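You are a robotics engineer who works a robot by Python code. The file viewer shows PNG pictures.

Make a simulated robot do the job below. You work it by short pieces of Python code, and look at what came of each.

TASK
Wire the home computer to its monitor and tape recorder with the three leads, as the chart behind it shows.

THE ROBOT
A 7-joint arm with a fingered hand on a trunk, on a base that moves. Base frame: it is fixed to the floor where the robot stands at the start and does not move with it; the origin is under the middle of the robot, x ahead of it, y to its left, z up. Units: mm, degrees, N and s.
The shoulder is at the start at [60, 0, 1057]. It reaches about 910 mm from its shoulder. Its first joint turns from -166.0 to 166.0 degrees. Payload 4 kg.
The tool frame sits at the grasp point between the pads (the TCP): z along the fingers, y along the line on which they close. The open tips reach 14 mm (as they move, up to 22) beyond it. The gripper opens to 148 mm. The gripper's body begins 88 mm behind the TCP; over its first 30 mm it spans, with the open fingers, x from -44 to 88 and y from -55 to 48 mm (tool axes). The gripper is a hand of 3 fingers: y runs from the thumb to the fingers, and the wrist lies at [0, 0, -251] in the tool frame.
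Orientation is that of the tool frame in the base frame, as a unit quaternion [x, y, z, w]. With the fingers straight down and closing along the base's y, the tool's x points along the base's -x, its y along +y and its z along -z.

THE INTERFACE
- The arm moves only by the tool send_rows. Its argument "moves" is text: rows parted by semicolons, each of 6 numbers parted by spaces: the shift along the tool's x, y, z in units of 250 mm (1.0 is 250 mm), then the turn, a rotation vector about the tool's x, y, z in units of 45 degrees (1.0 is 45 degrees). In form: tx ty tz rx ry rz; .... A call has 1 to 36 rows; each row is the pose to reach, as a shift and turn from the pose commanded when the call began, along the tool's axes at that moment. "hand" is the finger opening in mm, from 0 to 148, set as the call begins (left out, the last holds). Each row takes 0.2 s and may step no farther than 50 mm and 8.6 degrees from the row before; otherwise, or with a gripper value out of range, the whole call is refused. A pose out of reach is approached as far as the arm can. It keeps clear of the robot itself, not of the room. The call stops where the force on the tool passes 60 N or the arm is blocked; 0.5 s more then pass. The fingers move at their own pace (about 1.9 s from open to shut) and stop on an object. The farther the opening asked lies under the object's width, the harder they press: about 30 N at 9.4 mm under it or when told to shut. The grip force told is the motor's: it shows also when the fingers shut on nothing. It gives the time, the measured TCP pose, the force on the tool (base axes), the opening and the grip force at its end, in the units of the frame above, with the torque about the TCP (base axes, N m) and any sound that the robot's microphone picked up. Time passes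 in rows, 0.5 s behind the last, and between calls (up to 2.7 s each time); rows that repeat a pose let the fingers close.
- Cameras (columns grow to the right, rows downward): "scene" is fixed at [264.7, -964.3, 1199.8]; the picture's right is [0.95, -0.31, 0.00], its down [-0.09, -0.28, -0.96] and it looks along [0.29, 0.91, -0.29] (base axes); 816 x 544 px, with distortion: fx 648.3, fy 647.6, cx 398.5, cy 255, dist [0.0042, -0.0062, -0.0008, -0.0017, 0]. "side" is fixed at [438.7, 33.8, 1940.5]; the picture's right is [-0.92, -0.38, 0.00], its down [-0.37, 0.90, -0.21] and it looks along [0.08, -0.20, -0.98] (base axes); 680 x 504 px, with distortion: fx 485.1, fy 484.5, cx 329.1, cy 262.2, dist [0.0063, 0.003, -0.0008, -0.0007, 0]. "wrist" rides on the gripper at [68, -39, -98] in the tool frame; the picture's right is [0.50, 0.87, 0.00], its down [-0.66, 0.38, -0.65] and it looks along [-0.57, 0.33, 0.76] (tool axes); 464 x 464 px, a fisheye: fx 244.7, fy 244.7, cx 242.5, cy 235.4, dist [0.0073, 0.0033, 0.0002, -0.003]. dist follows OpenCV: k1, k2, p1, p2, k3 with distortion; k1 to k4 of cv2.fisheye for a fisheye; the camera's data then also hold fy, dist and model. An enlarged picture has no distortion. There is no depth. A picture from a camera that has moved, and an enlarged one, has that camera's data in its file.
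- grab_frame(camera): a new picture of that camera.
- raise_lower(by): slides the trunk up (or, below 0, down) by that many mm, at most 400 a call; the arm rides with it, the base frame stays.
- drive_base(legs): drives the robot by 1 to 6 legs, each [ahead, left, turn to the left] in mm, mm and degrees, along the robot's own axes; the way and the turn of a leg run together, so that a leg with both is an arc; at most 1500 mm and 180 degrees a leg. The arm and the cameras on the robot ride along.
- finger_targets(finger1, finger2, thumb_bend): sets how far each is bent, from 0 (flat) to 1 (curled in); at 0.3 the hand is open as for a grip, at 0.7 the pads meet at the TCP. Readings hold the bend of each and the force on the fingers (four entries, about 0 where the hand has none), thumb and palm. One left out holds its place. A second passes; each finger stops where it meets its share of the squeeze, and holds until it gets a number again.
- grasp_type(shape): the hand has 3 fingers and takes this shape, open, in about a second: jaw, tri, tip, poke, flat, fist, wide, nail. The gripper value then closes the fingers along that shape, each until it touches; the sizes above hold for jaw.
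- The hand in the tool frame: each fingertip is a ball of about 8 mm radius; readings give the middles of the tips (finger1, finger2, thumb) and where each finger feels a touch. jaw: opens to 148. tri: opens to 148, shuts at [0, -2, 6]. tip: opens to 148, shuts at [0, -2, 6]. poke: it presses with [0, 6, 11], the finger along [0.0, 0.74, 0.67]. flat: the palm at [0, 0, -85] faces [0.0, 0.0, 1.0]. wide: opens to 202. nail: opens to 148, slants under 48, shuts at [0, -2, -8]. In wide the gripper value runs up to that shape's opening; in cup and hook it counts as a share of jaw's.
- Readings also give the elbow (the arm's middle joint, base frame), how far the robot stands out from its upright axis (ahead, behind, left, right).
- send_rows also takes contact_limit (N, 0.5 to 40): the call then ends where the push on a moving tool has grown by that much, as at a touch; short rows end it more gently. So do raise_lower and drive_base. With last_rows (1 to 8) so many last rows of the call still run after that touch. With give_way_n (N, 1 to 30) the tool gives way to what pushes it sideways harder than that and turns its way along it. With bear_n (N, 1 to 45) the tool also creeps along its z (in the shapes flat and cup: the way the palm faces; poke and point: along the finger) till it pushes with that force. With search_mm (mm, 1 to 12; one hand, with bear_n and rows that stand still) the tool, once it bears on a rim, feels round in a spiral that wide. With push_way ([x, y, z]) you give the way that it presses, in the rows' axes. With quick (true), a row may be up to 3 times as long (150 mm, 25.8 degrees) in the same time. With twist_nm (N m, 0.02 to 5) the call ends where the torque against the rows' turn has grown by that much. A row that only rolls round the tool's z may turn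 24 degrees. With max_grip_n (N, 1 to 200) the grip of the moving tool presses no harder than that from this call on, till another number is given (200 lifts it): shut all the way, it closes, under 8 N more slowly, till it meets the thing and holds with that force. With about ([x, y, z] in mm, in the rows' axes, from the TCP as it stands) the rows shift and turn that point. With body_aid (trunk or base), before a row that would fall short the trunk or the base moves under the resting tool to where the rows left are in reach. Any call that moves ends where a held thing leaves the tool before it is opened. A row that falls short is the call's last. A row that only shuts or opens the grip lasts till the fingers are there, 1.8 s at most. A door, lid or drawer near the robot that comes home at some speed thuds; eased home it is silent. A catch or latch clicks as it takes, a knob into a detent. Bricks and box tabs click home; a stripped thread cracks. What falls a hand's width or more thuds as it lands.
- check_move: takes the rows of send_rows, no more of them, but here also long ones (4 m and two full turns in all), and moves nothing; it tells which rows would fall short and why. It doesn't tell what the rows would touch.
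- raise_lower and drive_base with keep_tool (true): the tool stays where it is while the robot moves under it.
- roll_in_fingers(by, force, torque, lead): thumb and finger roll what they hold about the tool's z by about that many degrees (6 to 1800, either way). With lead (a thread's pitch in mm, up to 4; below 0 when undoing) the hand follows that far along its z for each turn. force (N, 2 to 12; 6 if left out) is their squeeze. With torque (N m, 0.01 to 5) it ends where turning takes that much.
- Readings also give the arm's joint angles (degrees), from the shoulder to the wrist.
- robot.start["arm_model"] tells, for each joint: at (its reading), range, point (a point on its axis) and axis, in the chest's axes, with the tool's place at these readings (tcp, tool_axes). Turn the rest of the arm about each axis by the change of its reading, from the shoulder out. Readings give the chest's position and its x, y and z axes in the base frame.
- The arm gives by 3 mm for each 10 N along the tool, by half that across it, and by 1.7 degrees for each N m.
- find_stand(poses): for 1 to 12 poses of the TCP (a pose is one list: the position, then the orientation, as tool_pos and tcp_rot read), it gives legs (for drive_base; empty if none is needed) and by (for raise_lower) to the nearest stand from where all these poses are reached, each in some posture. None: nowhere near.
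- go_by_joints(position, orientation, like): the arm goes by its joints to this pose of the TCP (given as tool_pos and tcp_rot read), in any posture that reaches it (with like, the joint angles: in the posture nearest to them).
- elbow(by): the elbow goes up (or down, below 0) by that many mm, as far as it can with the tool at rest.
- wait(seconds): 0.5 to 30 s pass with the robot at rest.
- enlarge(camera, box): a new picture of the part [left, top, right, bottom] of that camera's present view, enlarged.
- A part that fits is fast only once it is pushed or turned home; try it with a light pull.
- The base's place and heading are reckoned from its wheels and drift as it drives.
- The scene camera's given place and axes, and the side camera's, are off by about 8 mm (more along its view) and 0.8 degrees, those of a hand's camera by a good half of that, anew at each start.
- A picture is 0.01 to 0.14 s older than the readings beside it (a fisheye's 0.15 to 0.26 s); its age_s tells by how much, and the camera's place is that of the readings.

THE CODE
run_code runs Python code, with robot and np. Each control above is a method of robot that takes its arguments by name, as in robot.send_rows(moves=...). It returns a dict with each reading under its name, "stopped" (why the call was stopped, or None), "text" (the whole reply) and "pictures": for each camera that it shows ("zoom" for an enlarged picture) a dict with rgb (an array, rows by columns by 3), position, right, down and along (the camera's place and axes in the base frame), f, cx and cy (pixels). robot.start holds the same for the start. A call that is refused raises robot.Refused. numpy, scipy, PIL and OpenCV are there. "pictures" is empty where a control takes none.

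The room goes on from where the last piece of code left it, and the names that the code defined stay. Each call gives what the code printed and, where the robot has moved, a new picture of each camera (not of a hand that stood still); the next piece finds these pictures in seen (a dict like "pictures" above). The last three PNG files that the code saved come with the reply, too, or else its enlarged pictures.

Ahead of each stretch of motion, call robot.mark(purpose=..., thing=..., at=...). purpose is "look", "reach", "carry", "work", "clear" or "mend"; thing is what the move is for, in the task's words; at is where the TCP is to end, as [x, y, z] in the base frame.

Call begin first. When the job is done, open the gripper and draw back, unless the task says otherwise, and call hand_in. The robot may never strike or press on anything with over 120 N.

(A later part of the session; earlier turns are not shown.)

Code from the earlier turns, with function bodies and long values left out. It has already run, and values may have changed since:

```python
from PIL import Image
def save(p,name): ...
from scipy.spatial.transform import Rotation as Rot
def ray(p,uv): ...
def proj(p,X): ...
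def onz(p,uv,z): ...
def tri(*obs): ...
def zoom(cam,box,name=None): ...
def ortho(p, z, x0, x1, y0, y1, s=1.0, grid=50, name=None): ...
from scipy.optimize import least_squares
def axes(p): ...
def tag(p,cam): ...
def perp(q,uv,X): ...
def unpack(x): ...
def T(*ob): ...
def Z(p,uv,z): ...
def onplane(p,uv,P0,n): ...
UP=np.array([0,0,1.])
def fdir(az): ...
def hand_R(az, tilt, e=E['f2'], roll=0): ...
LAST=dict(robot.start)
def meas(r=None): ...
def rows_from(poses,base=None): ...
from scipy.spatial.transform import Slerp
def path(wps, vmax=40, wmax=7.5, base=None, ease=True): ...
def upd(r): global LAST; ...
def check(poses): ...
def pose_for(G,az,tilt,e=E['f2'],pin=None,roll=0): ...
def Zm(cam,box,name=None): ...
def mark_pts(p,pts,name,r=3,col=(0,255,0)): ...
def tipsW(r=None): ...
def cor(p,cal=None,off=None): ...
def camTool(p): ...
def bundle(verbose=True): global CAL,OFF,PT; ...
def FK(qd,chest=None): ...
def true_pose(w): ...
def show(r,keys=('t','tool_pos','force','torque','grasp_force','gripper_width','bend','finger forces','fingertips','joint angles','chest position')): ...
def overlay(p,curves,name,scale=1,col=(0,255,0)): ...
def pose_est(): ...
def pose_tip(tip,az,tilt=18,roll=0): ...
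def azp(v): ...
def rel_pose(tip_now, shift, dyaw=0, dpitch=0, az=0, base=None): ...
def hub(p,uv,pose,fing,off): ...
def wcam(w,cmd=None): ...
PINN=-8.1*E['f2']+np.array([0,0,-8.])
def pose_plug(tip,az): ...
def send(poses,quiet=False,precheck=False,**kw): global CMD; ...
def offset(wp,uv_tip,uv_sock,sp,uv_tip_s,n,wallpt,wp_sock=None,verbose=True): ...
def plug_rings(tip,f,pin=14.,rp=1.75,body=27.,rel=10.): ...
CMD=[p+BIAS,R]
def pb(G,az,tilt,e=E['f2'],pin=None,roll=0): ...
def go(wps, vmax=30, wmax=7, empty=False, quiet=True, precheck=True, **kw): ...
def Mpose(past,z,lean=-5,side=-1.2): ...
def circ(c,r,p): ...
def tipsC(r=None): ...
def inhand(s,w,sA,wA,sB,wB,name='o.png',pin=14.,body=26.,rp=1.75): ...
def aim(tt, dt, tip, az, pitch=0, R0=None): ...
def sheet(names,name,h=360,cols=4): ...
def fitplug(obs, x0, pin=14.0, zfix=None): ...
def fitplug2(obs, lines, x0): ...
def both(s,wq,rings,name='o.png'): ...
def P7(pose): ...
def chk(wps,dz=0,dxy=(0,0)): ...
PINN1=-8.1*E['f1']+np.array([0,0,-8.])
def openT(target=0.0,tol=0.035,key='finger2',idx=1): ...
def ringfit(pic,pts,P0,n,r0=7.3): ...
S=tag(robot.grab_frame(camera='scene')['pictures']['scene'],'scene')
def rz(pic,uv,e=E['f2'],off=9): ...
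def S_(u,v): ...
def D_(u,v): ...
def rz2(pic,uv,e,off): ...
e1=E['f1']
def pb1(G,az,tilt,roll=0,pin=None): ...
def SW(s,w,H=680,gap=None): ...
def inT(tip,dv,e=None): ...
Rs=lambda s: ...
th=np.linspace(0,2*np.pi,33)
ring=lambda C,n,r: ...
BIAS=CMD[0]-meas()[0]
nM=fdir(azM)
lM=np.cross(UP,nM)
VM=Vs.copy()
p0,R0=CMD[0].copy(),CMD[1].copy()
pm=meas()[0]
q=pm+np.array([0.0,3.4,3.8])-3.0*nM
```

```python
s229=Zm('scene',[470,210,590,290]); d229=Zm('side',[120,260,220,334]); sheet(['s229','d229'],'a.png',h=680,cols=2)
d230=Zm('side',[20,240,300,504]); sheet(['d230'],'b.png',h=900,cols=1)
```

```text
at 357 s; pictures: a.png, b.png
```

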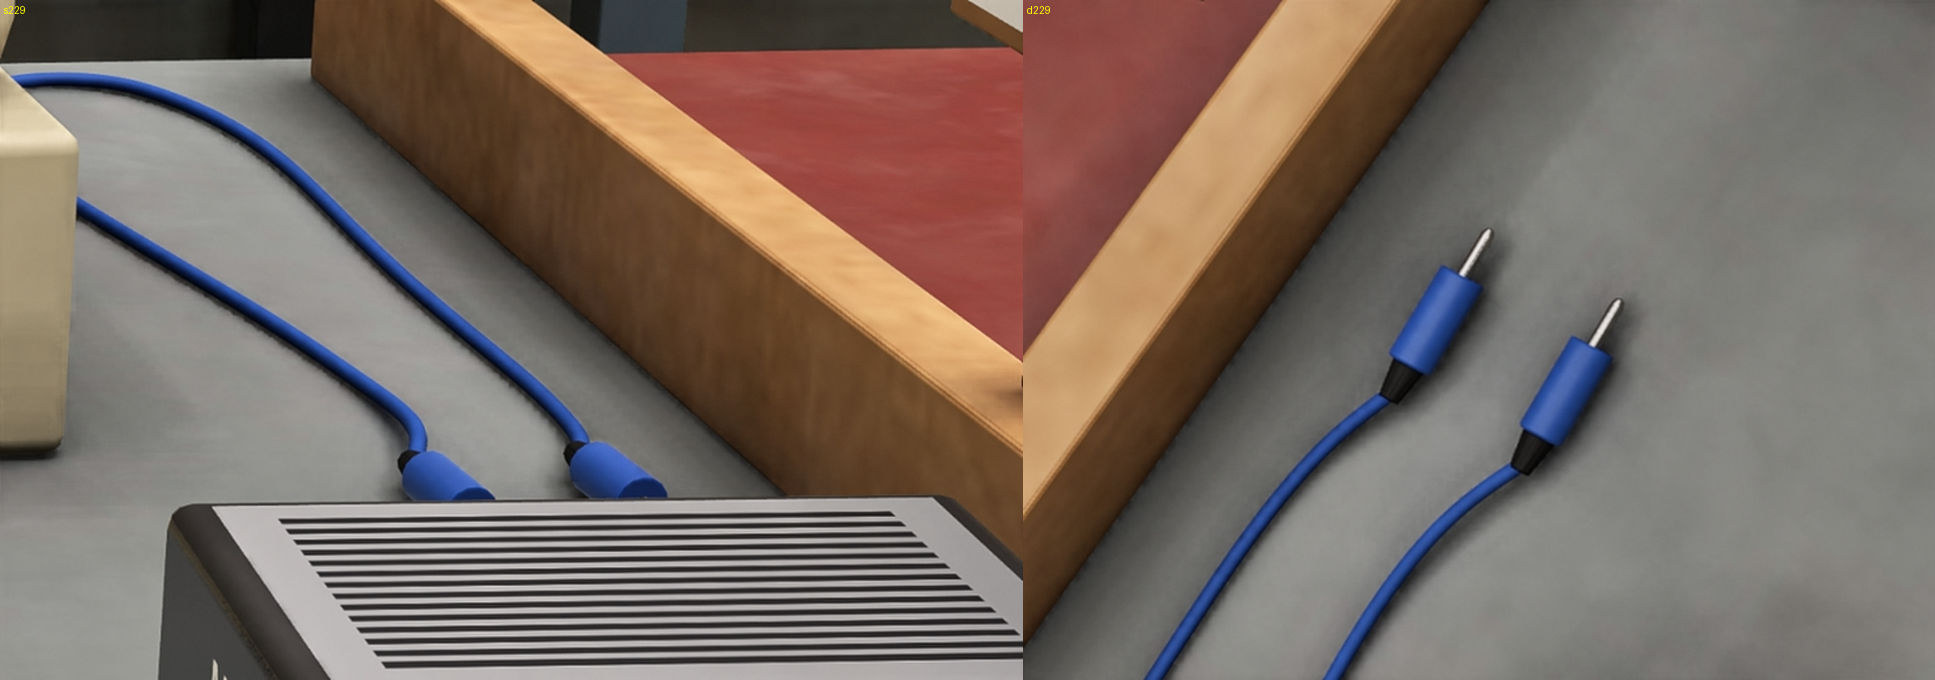

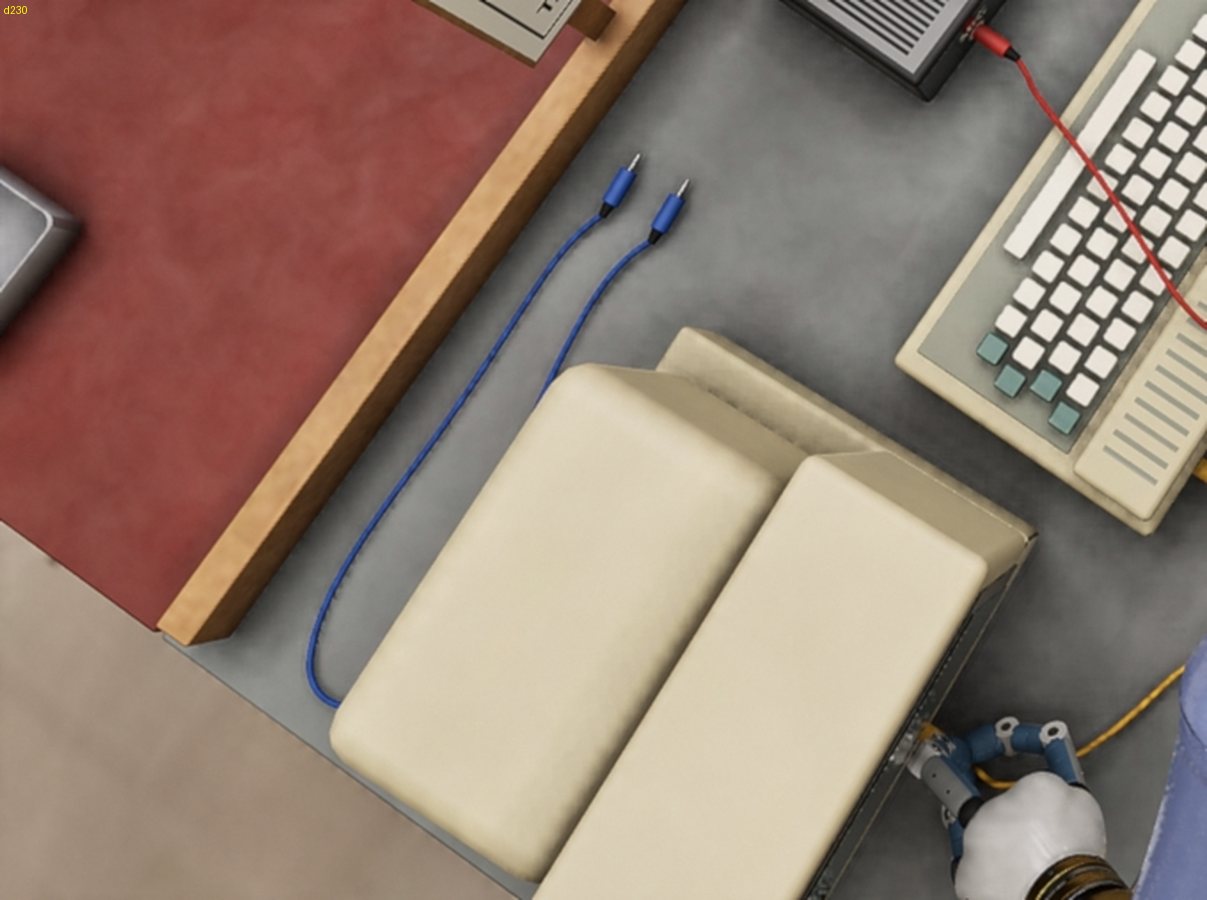

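```python
a,b=SW(s229,d229)
print('A',Z(*b(1490,229),826),Z(*b(1461,277),826),Z(*b(1390,399),826),T(a(577,453),b(1390,399)))
print('B',Z(*b(1620,299),826),Z(*b(1591,347),826),Z(*b(1519,470),826),T(a(410,463),b(1519,470)))
print('rail foot',Z(*b(1490,0),820),Z(*b(1023,645),820),'top',Z(*b(1400,0),871),Z(*b(1023,518),871),Z(*b(1282,0),871))
kk=d230['rgb'].shape[0]/900
c=lambda u,v:(d230,(u*kk,v*kk))
print('mon plinth corner',Z(*c(685,328),880),'rear top',Z(*c(578,365),1065),Z(*c(332,738),1065),'front top',Z(*c(812,455),1100),Z(*c(985,565),1100))
print('mon rear top tri',T(c(578,367),(S,(470,122))), 'plinth',T(c(685,328),(S,(478,222))),'front top',T(c(812,457),(S,(399,112))))
print('chart corner',T(c(532,63),(S,(583,213))),'leg',Z(*c(598,30),871))
print('cord',[Z(*c(*p),822).tolist() for p in [(540,285),(450,415),(330,595),(310,670),(335,705)]])
print('rec far corner',Z(*c(927,97),820))
st=robot.start['arm_model']; print(st)
```

```text
A [857.    3.4 826. ] [858.4  17.3 826. ] [861.2  52.3 826. ] (array([862.5,  52.1, 823.4]), array([0.4, 0.4]))
B [818.2   7.1 826. ] [819.7  21.  826. ] [822.8  56.1 826. ] (array([824. ,  56.1, 823.1]), array([0.1, 0.1]))
rail foot [886.  -51.1 820. ] [921.4 143.3 820. ] top [886.3 -38.6 871. ] [913.6 111.4 871. ] [913.5 -27.5 871. ]
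mon plinth corner [759.5  96.  880. ] rear top [ 747.   124.9 1065. ] [ 778.4  337.3 1065. ] front top [ 606.4  117.  1100. ] [ 505.2  132.6 1100. ]
mon rear top tri (array([ 742.1,  124.5, 1078.2]), array([0.2, 0.2])) plinth (array([754.6,  94.7, 899. ]), array([0.9, 0.9])) front top (array([ 606.2,  118.1, 1097.8]), array([0.2, 0.2]))
chart corner (array([902.7, -18.6, 935.9]), array([1.1, 1.1])) leg [903.1 -60.  871. ]
cord [[881.1, 110.3, 822.0], [897.5, 210.4, 822.0], [916.5, 342.5, 822.0], [906.2, 388.4, 822.0], [880.9, 401.2, 822.0]]
rec far corner [ 691.3 -108.   820. ]
{'at': [-10.87, -30.64, -56.92, 110.63, -25.31, 87.55, -130.83], 'range': [[-164.0, 164.0], [-84.0, 118.0], [-147.0, 147.0], [2.0, 147.0], [-164.0, 164.0], [-115.0, 115.0], [-172.0, 172.0]], 'point': [[60.1, 0.0, -161.7], [60.1, 0.0, 0.2], [9.5, -9.7, 87.1], [-85.8, -59.2, 300.0], [-16.7, -139.5, 328.5], [149.5, -283.2, 319.1], [149.5, -283.2, 249.1]], 'axis': [[-0.0001, 0.0, -1.0], [-0.1886, 0.9821, 0.0], [-0.5005, -0.0961, 0.8604], [0.6051, 0.672, 0.427], [0.7558, -0.6534, -0.0428], [0.6539, 0.7565, -0.0001], [-0.0001, 0.0, -1.0]], 'slides': [False, False, False, False, False, False, False], 'tcp': [149.5, -283.2, 68.4], 'tool_axes': [[-1.0, 0.0001, 0.0001], [0.0001, 1.0, 0.0], [-0.0001, 0.0, -1.0]]}
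at 357 s; pictures: none, as the robot has not moved
```

```python
S=tag(robot.grab_frame(camera='scene')['pictures']['scene'],'scene'); D=tag(robot.grab_frame(camera='side')['pictures']['side'],'side')
cx_,cy_=19.5,-111.
circ_=lambda r,z,cx=cx_: np.stack([cx+r*np.cos(th),cy_+r*np.sin(th),np.full_like(th,z)],1)
im1=overlay(S,[circ_(235,z) for z in (880,)]+[circ_(215,835),circ_(60,760),circ_(100,650)],None,scale=1.4)
im2=overlay(D,[circ_(235,880),circ_(325,100),circ_(325,300)],None,scale=1.5)
im=Image.new('RGB',(im1.width+im2.width,max(im1.height,im2.height))); im.paste(im1,(0,0)); im.paste(im2,(im1.width,0)); im.save('a.png')
print(LAST['stands out'],LAST['trunk travel left (down, up)'],LAST['elbow'])
for t in (24,10,0):
    P_=pose_for((821.3,41,830),-95,t,e=e1,pin=PINN1); print(t,robot.find_stand(poses=[P7(P_)])['text'])
```

```text
[504.0, 326.0, 488.0, 322.0] [-494.0, 96.0] [339.7, 37.0, 1212.1]
24 legs: [[300.0, 75.0, 0.0]]
by: -200.0
10 legs: [[300.0, 0.0, 0.0]]
by: -200.0
0 legs: [[300.0, 0.0, 0.0]]
by: -200.0
at 357 s; pictures: scene, wrist, side
```

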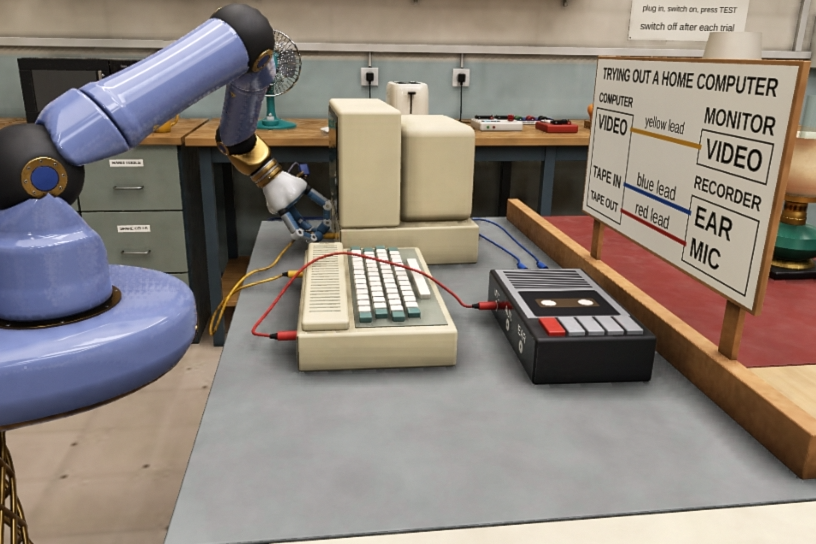

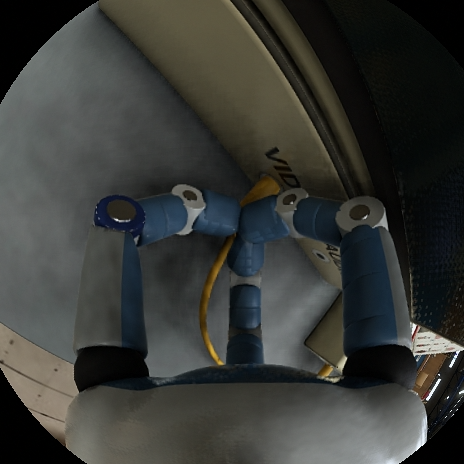

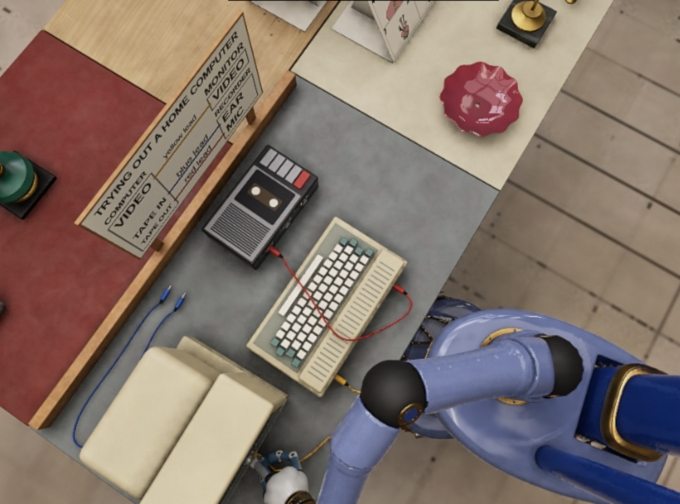

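View /workdir/runs/start0/a.png

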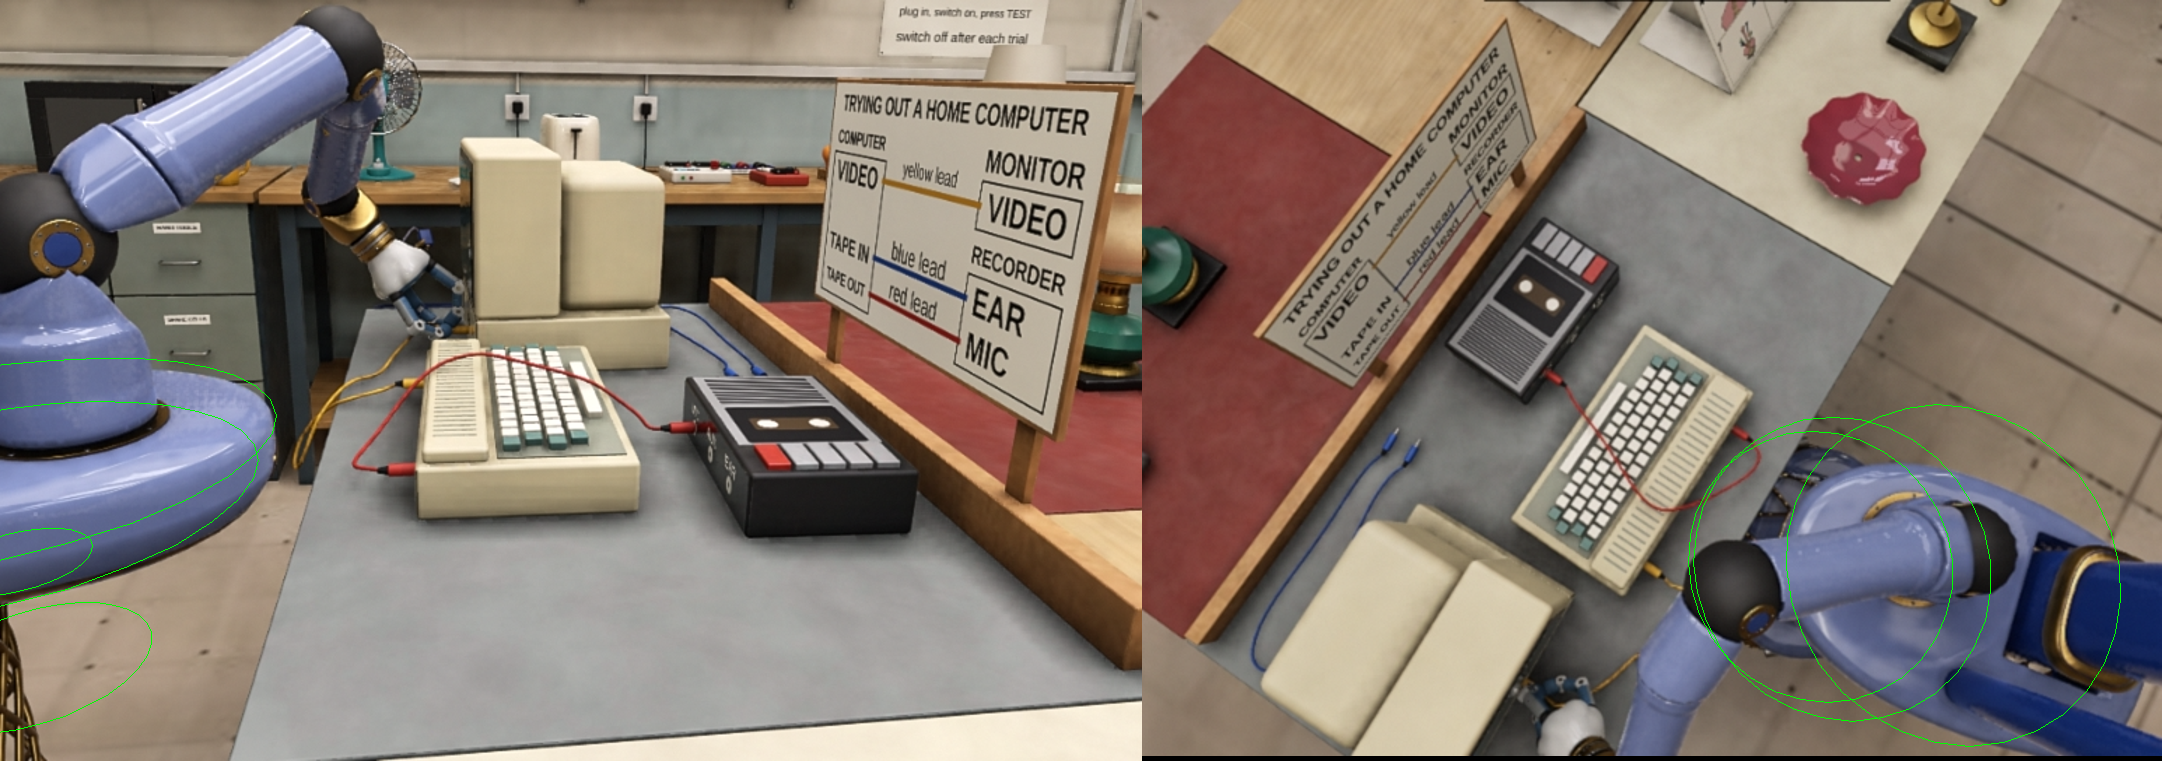

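```python
d231=Zm('side',[300,250,620,490]); s231=Zm('scene',[0,230,390,490])
def curve_tri(sp,dp):
    out=[]
    dp=np.array(dp,float); uu=np.linspace(0,len(dp)-1,200); dd=np.stack([np.interp(uu,range(len(dp)),dp[:,k]) for k in (0,1)],1)
    for s in sp:
        best=min([T((S,s),(D,q)) for q in dd],key=lambda x:x[1].sum()); out.append(best[0].tolist()+[best[1].sum()])
    return out
print(curve_tri([(254,332),(270,310),(290,285),(310,263),(330,254),(350,252)],[(404,294),(412,305),(406,319),(390,329),(370,337),(350,339),(337,336),(325,322)]))
for z in (860,890): print(z,[Z(D,p,z)[:2].tolist() for p in [(425,385),(428,360),(440,332),(465,315),(500,310),(550,322),(430,410),(450,440),(490,468)]])
sheet(['s231','d231'],'a.png',h=680,cols=2)
```

```text
[[324.9, -124.0, 825.0, np.float64(0.2)], [351.7, -88.7, 840.8, np.float64(0.0)], [386.2, -55.2, 863.7, np.float64(0.4)], [419.9, -35.9, 889.2, np.float64(0.0)], [452.1, -28.6, 898.8, np.float64(0.6)], [480.8, -42.7, 904.2, np.float64(0.4)]]
860 [[237.0, -5.3], [248.9, -57.9], [244.9, -125.3], [205.9, -182.0], [137.2, -222.0], [26.4, -238.3], [209.5, 39.6], [149.9, 81.0], [54.6, 101.8]]
890 [[242.5, -4.1], [254.1, -55.2], [250.2, -120.7], [212.2, -175.8], [145.5, -214.8], [37.8, -230.6], [215.7, 39.6], [157.8, 79.9], [65.2, 100.1]]
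at 357 s; pictures: a.png
```

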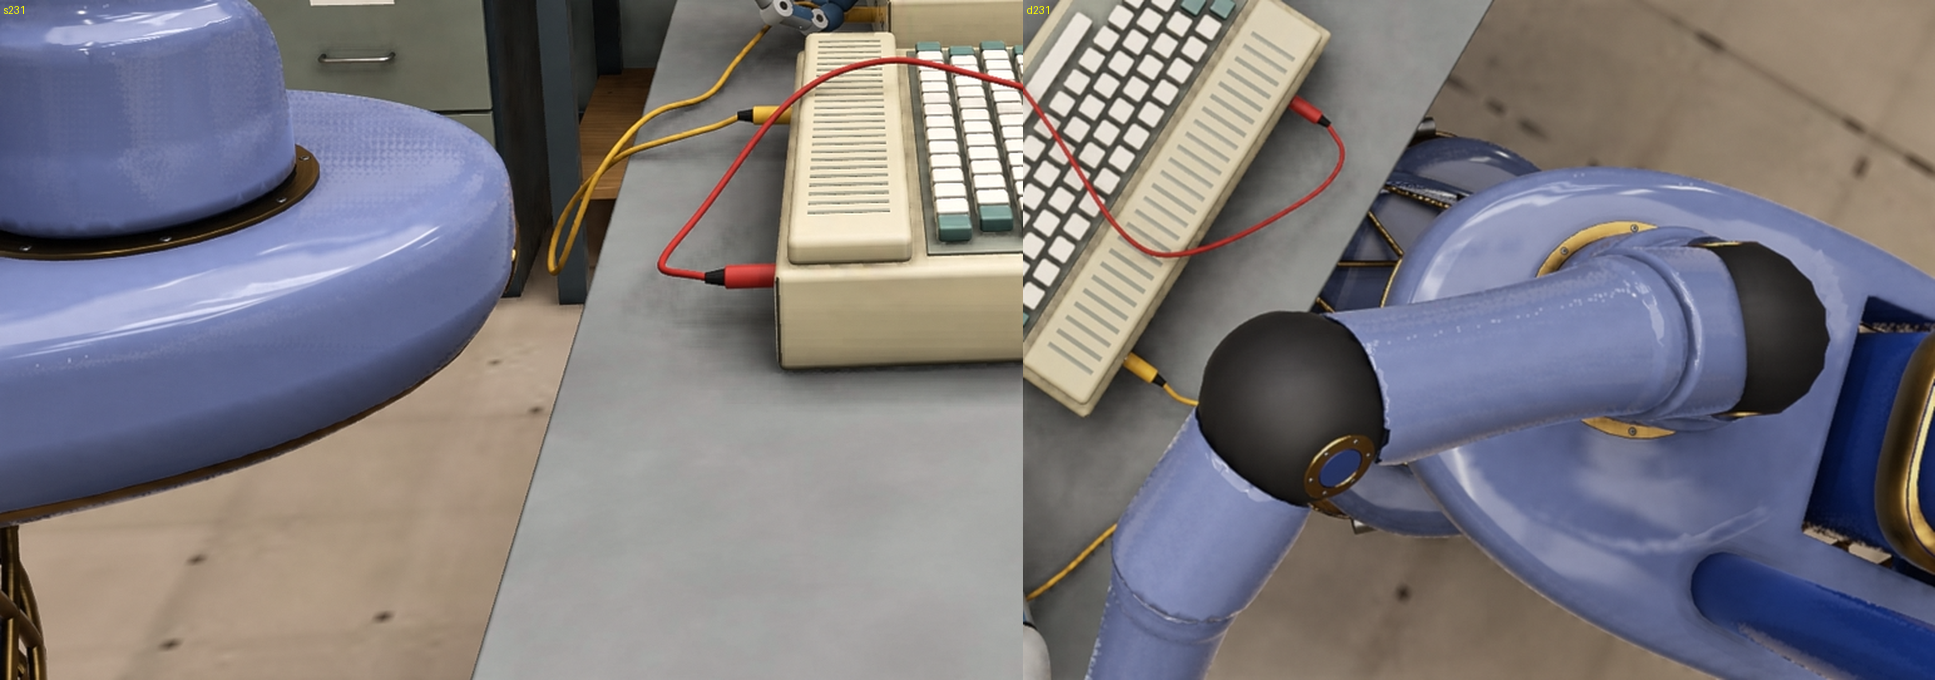

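```python
def nat_R(az,lean=0,lead='f2'):
    # natural nail grasp: plug along tool x; lead finger points to the pin; lean: wrist toward the thumb's side
    f=fdir(az); x=-f if lead=='f2' else f; z=-UP; R=np.stack([x,np.cross(z,x),z],1)
    return R@Rot.from_rotvec(np.radians(-lean)*np.array([1,0,0.])).as_matrix()
PNAT=np.array([0,-4.2,-8.])
def pnat(G,az,lean=0): R=nat_R(az,lean); return np.array(G,float)-R@PNAT,R
GB=np.array([820.9,34.4,829.5]); GA=np.array([859.7,30.8,829.5])
print(pnat(GB,-95.2), pnat(GB,-95.2,5)[1][:,2])
trav=(np.array([480,-110,965.]),nat_R(-95.2))
print(chk([(trav[0]+[158,79,96],trav[1]),pnat(GB+[-8,-34,130],-95.2),pnat(GB,-95.2),pnat(GA,-95.2),pnat((748,-40,835),-45),pose_for((745,-45,830),-55,28,pin=PINN),pose_for((620,-292,845),-8,28,pin=PINN)],dz=-96,dxy=(-158,-79)))
p0,R0=CMD[0].copy(),CMD[1].copy()
sl=Slerp([0,1],Rot.from_matrix([R0,trav[1]])); Rs=lambda s: sl(s).as_matrix()
c1=(p0-11*nM+[0,0,1.0],R0)
wps=[(p0-24*nM+[0,0,12],R0),(p0-42*nM+[0,-10,70],Rs(0.05)),(np.array([415,170,965.]),Rs(0.3)),(np.array([420,40,975.]),Rs(0.62)),(trav[0]+BIAS,trav[1])]
pa=path(wps,vmax=36,wmax=7,base=c1); print(len(pa),robot.check_move(moves=rows_from([c1]+pa))['text'])
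# lead of the hand's parts toward the monitor along that way
for p,R in pa[::2]:
    pts=np.array([[88,-55,-110],[88,-30,-110],[58,34,-39],[-58,34,-39],[0,-67,-39]])@R.T+p
    print(np.round(p),[round(float(max((q-VM)@nM for q in pts))),round(float(pts[:,1].max()))],end='; ')
```

```text
(array([825.08,  34.02, 821.5 ]), array([[ 0.09,  1.  ,  0.  ],
       [ 1.  , -0.09,  0.  ],
       [ 0.  ,  0.  , -1.  ]])) [ 0.09 -0.01 -1.  ]
would fall short: row 5 (row 5: joint 7 at its end (1 is at the shoulder); short by 20.0 mm and 8.0 degrees; another posture of the arm reaches the last pose; with body_aid the robot looks for a place from which the rows are in reach)
fingertips at the last pose, as now bent (base frame): [[462.0, -368.0, 754.0], [475.0, -374.0, 756.0], [460.0, -381.0, 750.0]]
16 every row is in reach
fingertips at the last pose, as now bent (base frame): [[481.0, -107.0, 976.0], [483.0, -120.0, 972.0], [468.0, -111.0, 973.0]]
[471. 284. 859.] [-27, 382]; [450. 275. 923.] [-44, 373]; [424. 220. 954.] [-57, 319]; [415. 152. 967.] [-53, 253]; [417.  83. 974.] [-40, 183]; [424.  13. 975.] [-26, 112]; [448. -52. 973.] [3, 44]; [ 475. -101.  970.] [33, -8];
at 357 s; pictures: scene, wrist, side
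```

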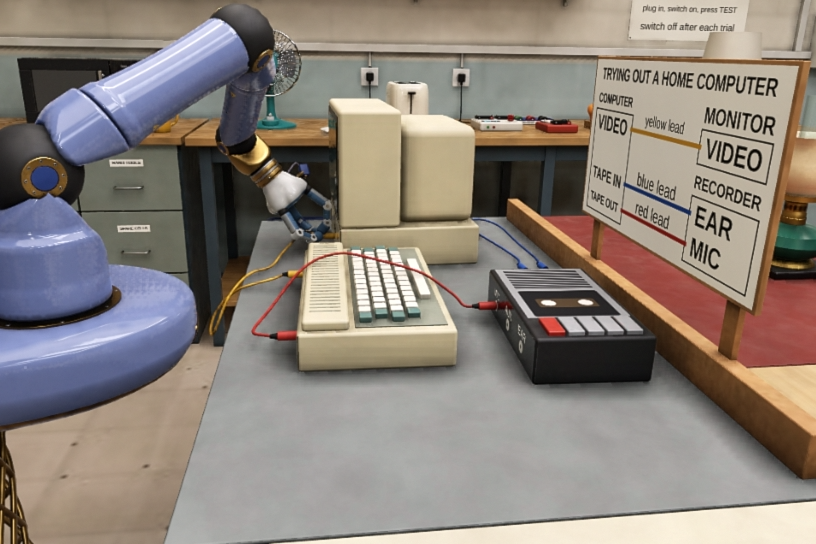

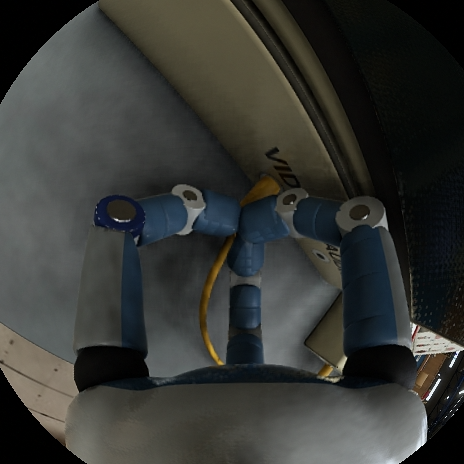

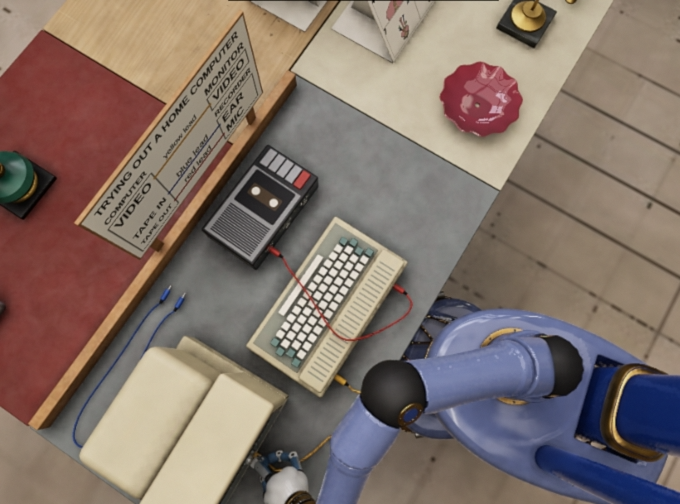

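```python
off=np.array([-158,-79,-96.])
later=[(p+off+BIAS,R) for p,R in [pnat(GB+[-8,-34,130],-95.2),pnat(GB,-95.2),pnat(GA,-95.2),pnat((748,-40,835),-45),pose_for((745,-45,830),-55,28,pin=PINN),pose_for((620,-292,845),-8,28,pin=PINN)]]
def Rx(xaz,t,laz):
    # hand with its x at azimuth xaz, fingers leaning t toward azimuth laz
    return Rot.from_rotvec(np.radians(-t)*np.cross(UP,fdir(laz))).as_matrix()@nat_R(xaz-180)
print(np.degrees(Rot.from_matrix(Rx(17,39.5,-13).T@R0).magnitude()))
trav=(np.array([500,-120,965.]),nat_R(-95.2))
for nm,wps in dict(a=[(p0-24*nM+[0,0,12],R0),(p0-42*nM+[0,-10,70],R0),(np.array([425,170,965.]),Rx(25,36,0)),(np.array([445,30,980.]),Rx(45,33,10)),(np.array([495,-90,975.]),Rx(68,20,0)),(trav[0]+BIAS,trav[1])],
                   b=[(p0-24*nM+[0,0,12],R0),(p0-42*nM+[0,-10,70],R0),(np.array([425,170,965.]),Rx(28,32,20)),(np.array([440,30,980.]),Rx(50,22,25)),(trav[0]+BIAS,trav[1])]).items():
    pa=path(wps,vmax=36,wmax=7,base=c1); print(nm,len(pa),robot.check_move(moves=rows_from([c1]+pa+later))['text'][:250])
    for p,R in pa[::2]:
        pts=np.array([[88,-55,-110],[88,-30,-110],[58,34,-39],[-58,34,-39],[0,-67,-39]])@R.T+p
        print(np.round(p),[round(float(max((q-VM)@nM for q in pts))),round(float(pts[:,1].max()))],end='; ')
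    print()
```

```text
0.3145670453155212
a 20 would fall short: row 25 (row 25: joint 7 at its end (1 is at the shoulder); short by 19.0 mm and 8.0 degrees; another posture of the arm reaches the last pose; with body_aid the robot looks for a place from which the rows are in reach)
fingertips at
[472. 284. 859.] [-26, 381]; [450. 275. 922.] [-46, 372]; [431. 219. 953.] [-55, 310]; [426. 152. 968.] [-50, 240]; [434.  85. 977.] [-33, 175]; [448.  18. 980.] [-11, 109]; [475. -45. 978.] [24, 53]; [495. -91. 975.] [48, 11]; [ 499. -111.  972.] [56, -14]; [ 500. -118.  970.] [59, -25]; 
b 18 would fall short: row 23 (row 23: joint 7 at its end (1 is at the shoulder); short by 19.0 mm and 8.0 degrees; another posture of the arm reaches the last pose; with body_aid the robot looks for a place from which the rows are in reach)
fingertips at
[472. 284. 859.] [-26, 381]; [451. 276. 922.] [-46, 372]; [432. 222. 952.] [-50, 301]; [425. 156. 967.] [-42, 224]; [431.  88. 977.] [-25, 165]; [442.  22. 980.] [-7, 106]; [456. -32. 979.] [14, 56]; [477. -81. 976.] [36, 11]; [ 497. -114.  971.] [56, -21]; 
at 357 s; pictures: scene, wrist, side
```

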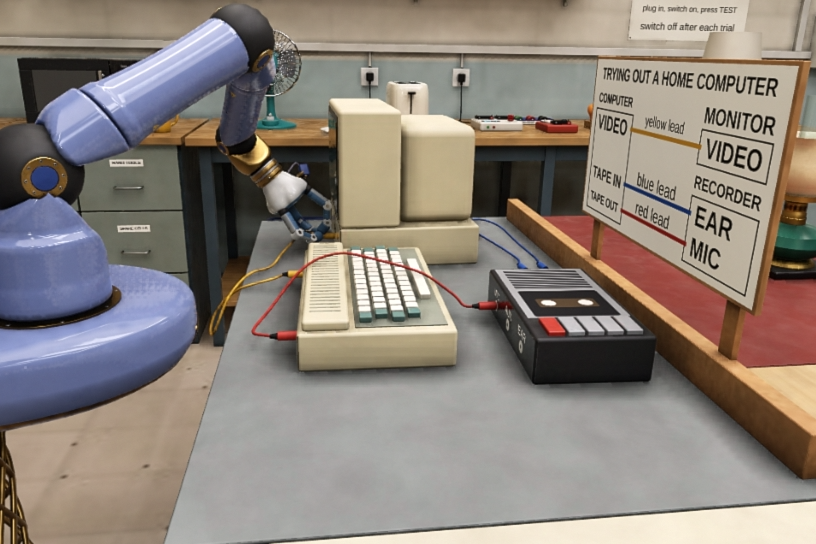

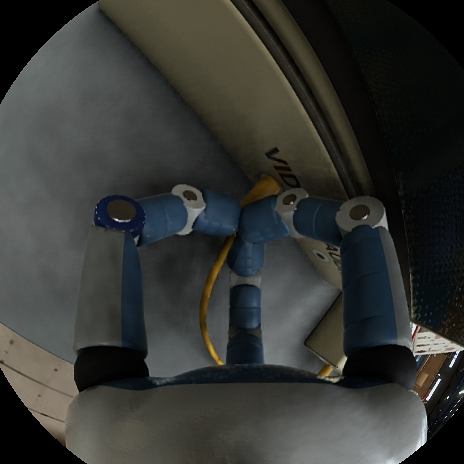

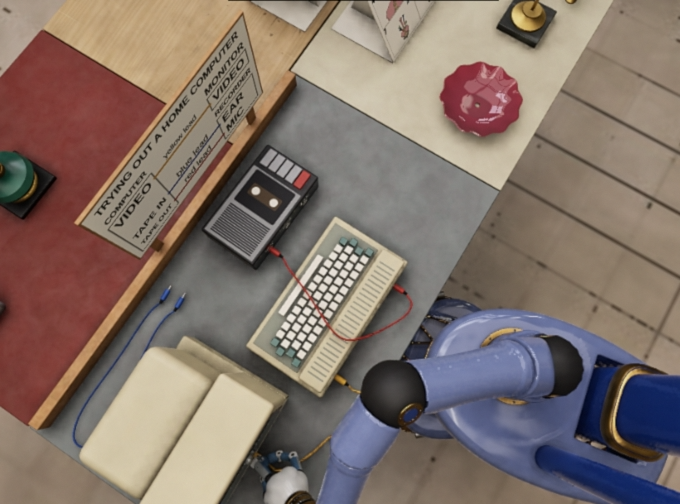

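```python
res_={}
for nm,(t1,l1,t2,l2,t3,l3) in dict(c=(38,15,38,35,25,30),d=(38,20,40,50,25,60),e=(39,5,42,10,42,5),f=(36,30,32,60,15,80)).items():
    wps=[(p0-24*nM+[0,0,12],R0),(p0-42*nM+[0,-10,70],R0),(np.array([425,170,965.]),Rx(25,t1,l1)),(np.array([455,25,980.]),Rx(45,t2,l2)),(np.array([505,-80,980.]),Rx(68,t3,l3)),(trav[0]+BIAS,trav[1])]
    pa=path(wps,vmax=40,wmax=8,base=c1); res_[nm]=pa; print(nm,len(pa),robot.check_move(moves=rows_from([c1]+pa+later))['text'][:130])
```

```text
c 18 would fall short: row 23 (row 23: joint 7 at its end (1 is at the shoulder); short by 19.0 mm and 8.0 degrees; another posture of 
d 18 every row is in reach
fingertips at the last pose, as now bent (base frame): [[462.0, -368.0, 754.0], [475.0, -374.0, 756.0], [460
e 20 every row is in reach
fingertips at the last pose, as now bent (base frame): [[462.0, -368.0, 754.0], [475.0, -374.0, 756.0], [460
f 18 would fall short: row 23 (row 23: joint 7 at its end (1 is at the shoulder); short by 19.0 mm and 8.0 degrees; another posture of
at 357 s; pictures: scene, wrist, side
```

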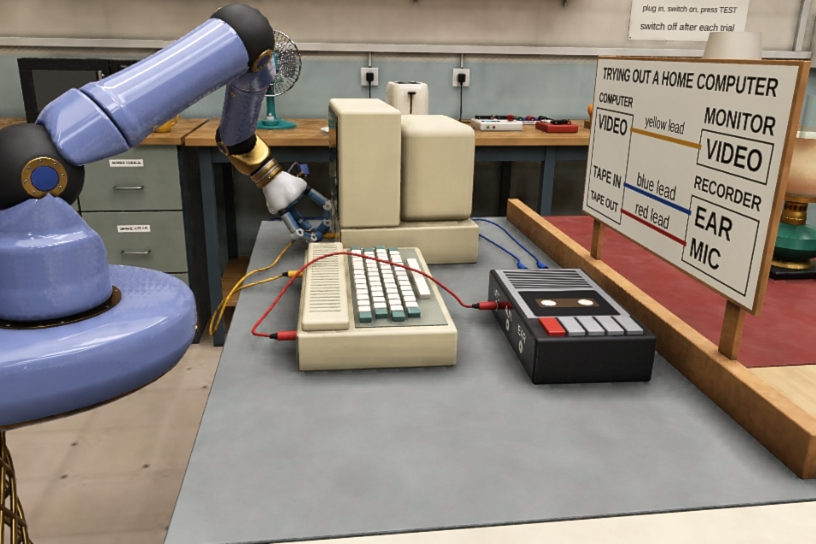

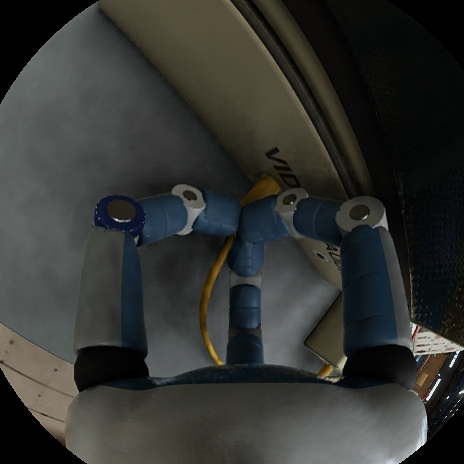

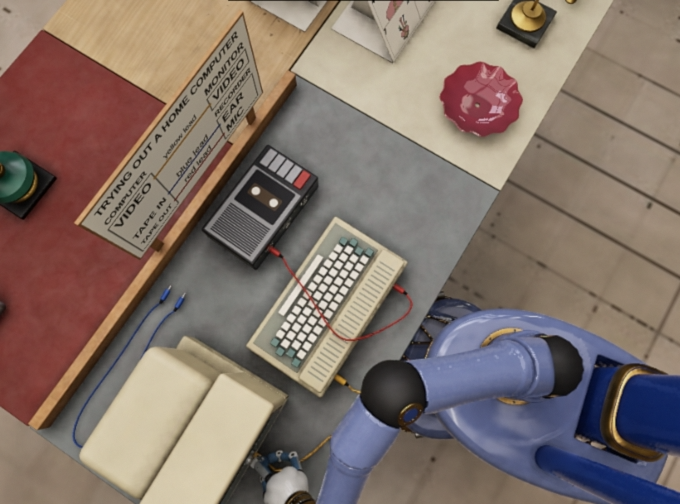

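```python
pa=res_['e']; worst=[]
for p,R in pa:
    pts=np.array([[88,-55,-110],[88,-30,-110],[58,34,-39],[-58,34,-39],[0,-67,-39]])@R.T+p
    worst.append(round(float(min(max(-(q-VM)@nM,125-q[1]) for q in pts))))
print(worst); assert min(worst[1:])>15
robot.mark(purpose='clear',thing='yellow plug in monitor VIDEO',at=[round(v) for v in trav[0]])
r=send([(p0,R0),(p0-3*nM,R0),(p0-7*nM+[0,0,.5],R0),c1],hand=8.5)
r=send(pa,hand=22)
s232=Zm('scene',[290,205,350,245]); sheet(['s232'],'a.png',h=600,cols=1)
```

```text
[28, 40, 49, 56, 58, 56, 48, 37, 69, 88, 74, 86, 109, 122, 132, 141, 147, 150, 151, 151]
t 359.2 | tool_pos [481.5, 279.3, 846.4] | force [-0.1, 0.8, -0.5] | torque [-0.01, -0.01, -0.02] | grasp_force 0.0 | gripper_width 7.9 | bend [0.73, 0.73, 0.61] | finger forces [0.0, 0.0, 0.1, 0.0, 0.0, 0.1] | fingertips [[9.6, 6.0, -7.6], [-10.9, 5.8, -8.2], [0.7, -12.3, -7.7]] | joint angles [-25.4, 57.9, 50.3, 96.6, 87.6, -74.2, 9.4] | chest position [18.2, -111.2, 1058.5]
   meas-cmd [-0.91 -3.55 -4.1 ] [ 0.27  0.05 -0.34]
t 361.7 | tool_pos [450.8, 26.9, 976.1] | force [0.5, 0.8, 0.7] | torque [-0.02, 0.02, -0.02] | grasp_force 0.1 | gripper_width 21.3 | bend [0.7, 0.7, 0.57] | finger forces [0.1, 0.0, 0.0, 0.1, 0.0, 0.1] | fingertips [[15.9, 10.7, -7.9], [-17.1, 8.5, -8.6], [0.1, -18.8, -7.5]] | joint angles [67.9, 24.8, 105.6, 146.8, 82.7, -37.6, -20.1] | chest position [19.8, -110.8, 1058.9]
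    out of reach, approached as far as the arm can: row 10 (row 10: joint 4 at its end (1 is at the shoulder); short by 20.0 mm and 3.0 degrees)
   meas-cmd [-49.22 145.1    6.79] [ 20.92 -36.74 -38.9 ]
FELL SHORT
at 362 s; pictures: scene, wrist, side, a.png
```

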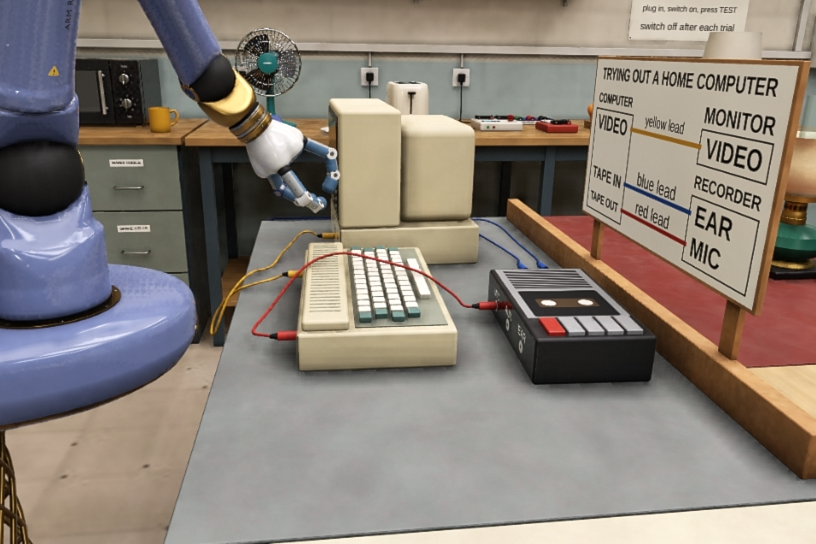

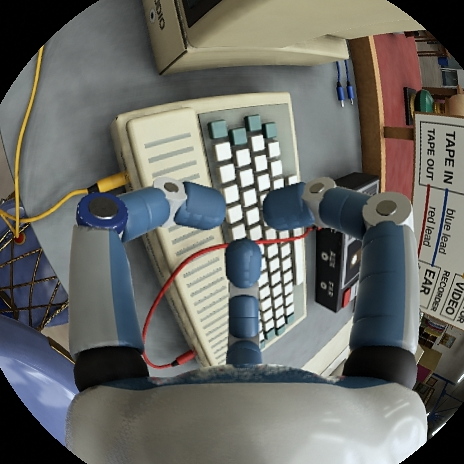

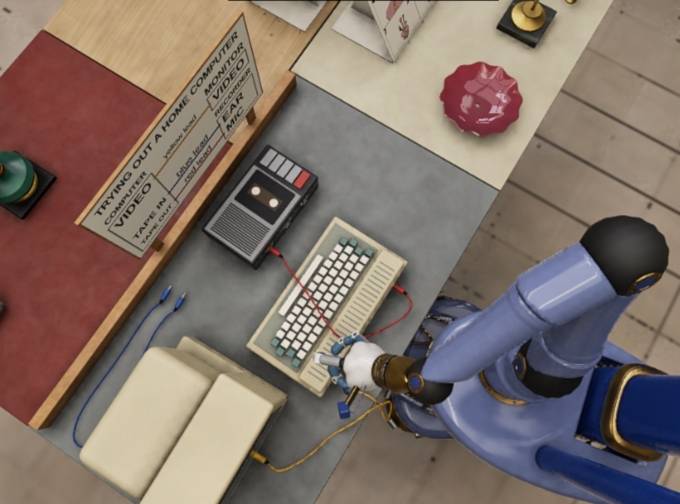

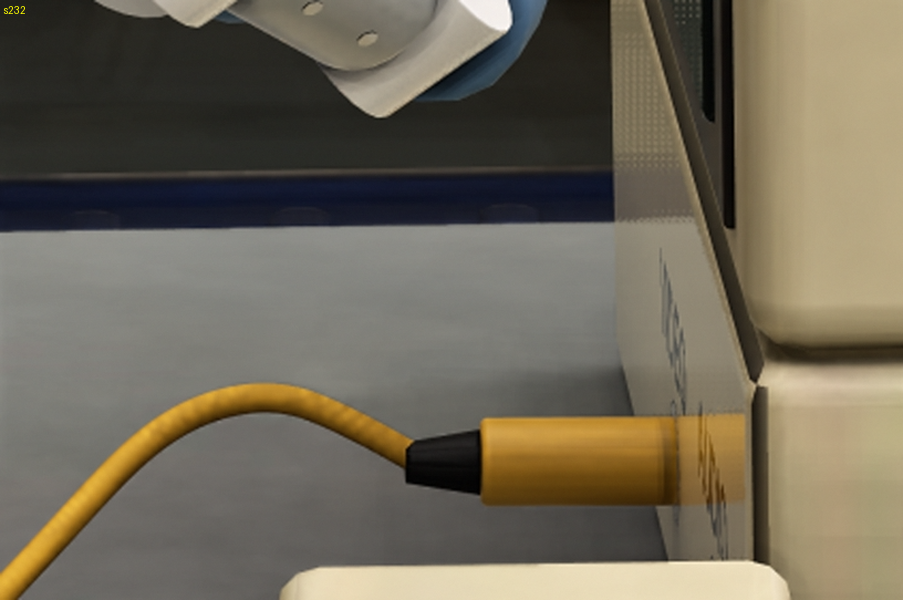

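```python
q0=np.array(LAST['joint angles'],float); ch=LAST['chest position']
def IK(p,R,q,ch,w=0.02):
    q_=np.array(q,float)
    def rs(x):
        pp,RR,el=FK(x,ch); return np.concatenate([pp-p,200*Rot.from_matrix(RR@R.T).as_rotvec(),w*(x-q_)])
    s=least_squares(rs,q_); return s.x,np.abs(s.fun[:6]).max()
print(FK(q0,ch)[0],FK(q0,ch)[2],LAST['elbow'])
trav=(np.array([500,-120,975.]),nat_R(-95.2))
for like in ([0,10,0,105,0,65,0],[25,10,25,105,0,65,0],[45,15,45,105,0,65,0]):
    q1,e_=IK(trav[0],trav[1],like,ch); print(np.round(q1),e_)
    print([np.round(FK(q0+(q1-q0)*s,ch)[0]).tolist() for s in np.linspace(0,1,7)])
```

```text
[452.19  25.95 976.28] [ 162.35 -220.04 1368.85] [160.9, -220.7, 1367.2]
[  0.  16.  -1. 107.   0.  57.   4.] 0.0009263231138546045
[[452.0, 26.0, 976.0], [493.0, 68.0, 976.0], [517.0, 88.0, 971.0], [528.0, 80.0, 959.0], [527.0, 42.0, 947.0], [517.0, -27.0, 948.0], [500.0, -120.0, 975.0]]
[ 20.  17.  22. 107.  -8.  57.  11.] 0.002811101320454905
[[452.0, 26.0, 976.0], [494.0, 73.0, 990.0], [518.0, 97.0, 994.0], [526.0, 92.0, 986.0], [523.0, 54.0, 970.0], [515.0, -19.0, 960.0], [500.0, -120.0, 975.0]]
[ 34.  20.  39. 107. -15.  58.  17.] 0.004849546375027372
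[[452.0, 26.0, 976.0], [495.0, 78.0, 1000.0], [516.0, 105.0, 1012.0], [521.0, 103.0, 1006.0], [517.0, 64.0, 987.0], [510.0, -12.0, 970.0], [500.0, -120.0, 975.0]]
at 362 s; pictures: none, as the robot has not moved
```

```python
p0,R0=CMD[0].copy(),CMD[1].copy(); res_={}
trav=(np.array([540,-125,965.]),nat_R(-95.2))
for nm,wps in dict(g=[(np.array([505,-40,985.]),Rx(50,40,12)),(np.array([545,-110,985.]),Rx(65,40,8)),(trav[0]+BIAS,trav[1])],
                   h=[(np.array([505,-40,985.]),Rx(52,38,30)),(np.array([540,-100,980.]),Rx(70,30,40)),(trav[0]+BIAS,trav[1])],
                   i=[(np.array([505,-40,985.]),Rx(55,30,15)),(trav[0]+BIAS,trav[1])],
                   j=[(np.array([505,-40,985.]),Rx(55,34,40)),(trav[0]+BIAS,trav[1])]).items():
    pa=path(wps,vmax=30,wmax=6); res_[nm]=pa; print(nm,len(pa),robot.check_move(moves=rows_from(pa+later))['text'][:130], round(min(np.linalg.norm(p-251*R[:,2]-[80,-111,1058]) for p,R in pa)))
```

```text
g 16 would fall short: row 22 (row 22: joint 1, 2 at its end (1 is at the shoulder); short by 4.0 mm and 1.0 degrees; another posture o 264
h 14 would fall short: row 18 (row 18: joint 7 at its end (1 is at the shoulder); short by 21.0 mm and 8.0 degrees; another posture of  264
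i 13 would fall short: row 17 (row 17: joint 7 at its end (1 is at the shoulder); short by 23.0 mm and 8.0 degrees; another posture of  267
j 13 would fall short: row 17 (row 17: joint 7 at its end (1 is at the shoulder); short by 23.0 mm and 8.0 degrees; another posture of  266
at 362 s; pictures: scene, wrist, side
```

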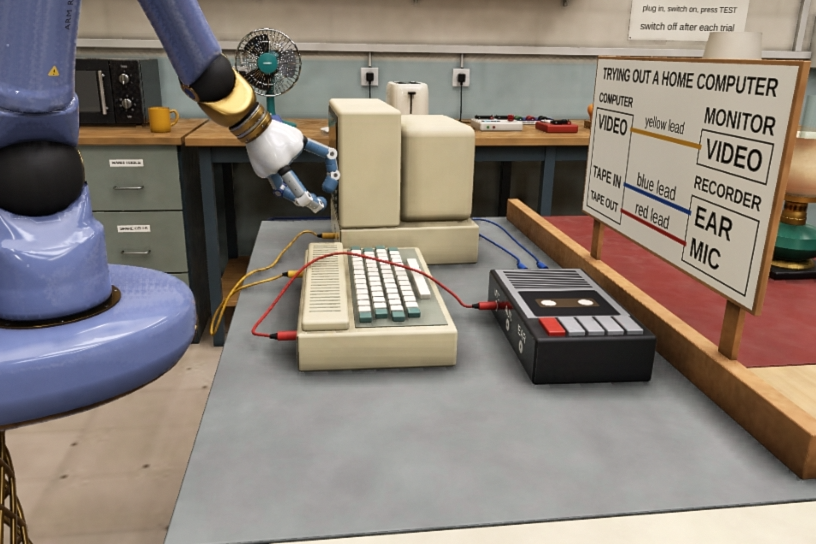

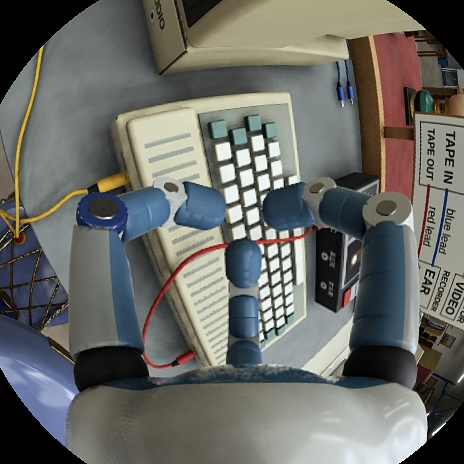

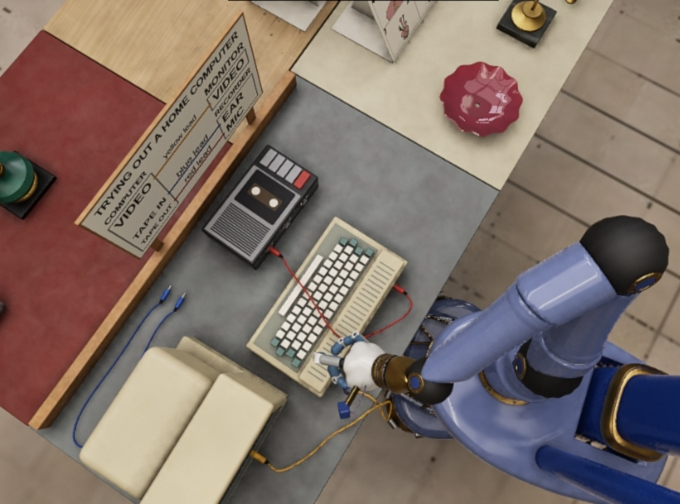

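```python
robot.mark(purpose='reach',thing='blue lead',at=[545,-130,990])
r=go([(np.array([508,-30,990.]),Rx(50,39,12)),(np.array([548,-128,995.]),Rx(62,39,8))],vmax=34,wmax=6,empty=True); show(r); print(CMD[0]-meas()[0],LAST['elbow'])
q0=np.array(LAST['joint angles'],float); ch=LAST['chest position']
trav=(np.array([540,-125,975.]),nat_R(-95.2))
for like in ([0,10,0,105,0,65,0],[25,10,25,105,0,65,0]):
    q1,e_=IK(trav[0],trav[1],like,ch); print(np.round(q1),e_)
    print([np.round(FK(q0+(q1-q0)*s,ch)[0]).tolist() for s in np.linspace(0,1,7)])
```

```text
t 363.7 | tool_pos [549.2, -130.4, 993.2] | force [0.1, -0.3, 0.0] | torque [-0.03, -0.03, 0.0] | grasp_force 0.1 | gripper_width 21.3 | bend [0.7, 0.7, 0.57] | finger forces [0.0, 0.1, 0.0, 0.0, 0.0, 0.0] | fingertips [[15.9, 10.7, -7.9], [-17.1, 8.5, -8.6], [0.1, -18.8, -7.5]] | joint angles [81.8, 40.1, 93.2, 130.4, 96.9, -33.0, -87.0] | chest position [19.9, -111.0, 1058.8]
[-1.2  2.4  1.8] [148.5, -320.1, 1315.4]
[ 1. 22. -1. 98.  1. 60.  3.] 0.0013058621009349736
[[551.0, -132.0, 993.0], [609.0, -96.0, 989.0], [635.0, -55.0, 981.0], [630.0, -24.0, 964.0], [604.0, -22.0, 947.0], [571.0, -58.0, 944.0], [540.0, -125.0, 975.0]]
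[18. 24. 21. 98. -9. 60. 11.] 0.002945594224642369
[[551.0, -132.0, 993.0], [612.0, -95.0, 1010.0], [638.0, -48.0, 1015.0], [630.0, -12.0, 1003.0], [602.0, -7.0, 978.0], [568.0, -48.0, 960.0], [540.0, -125.0, 975.0]]
at 364 s; pictures: scene, wrist, side
```

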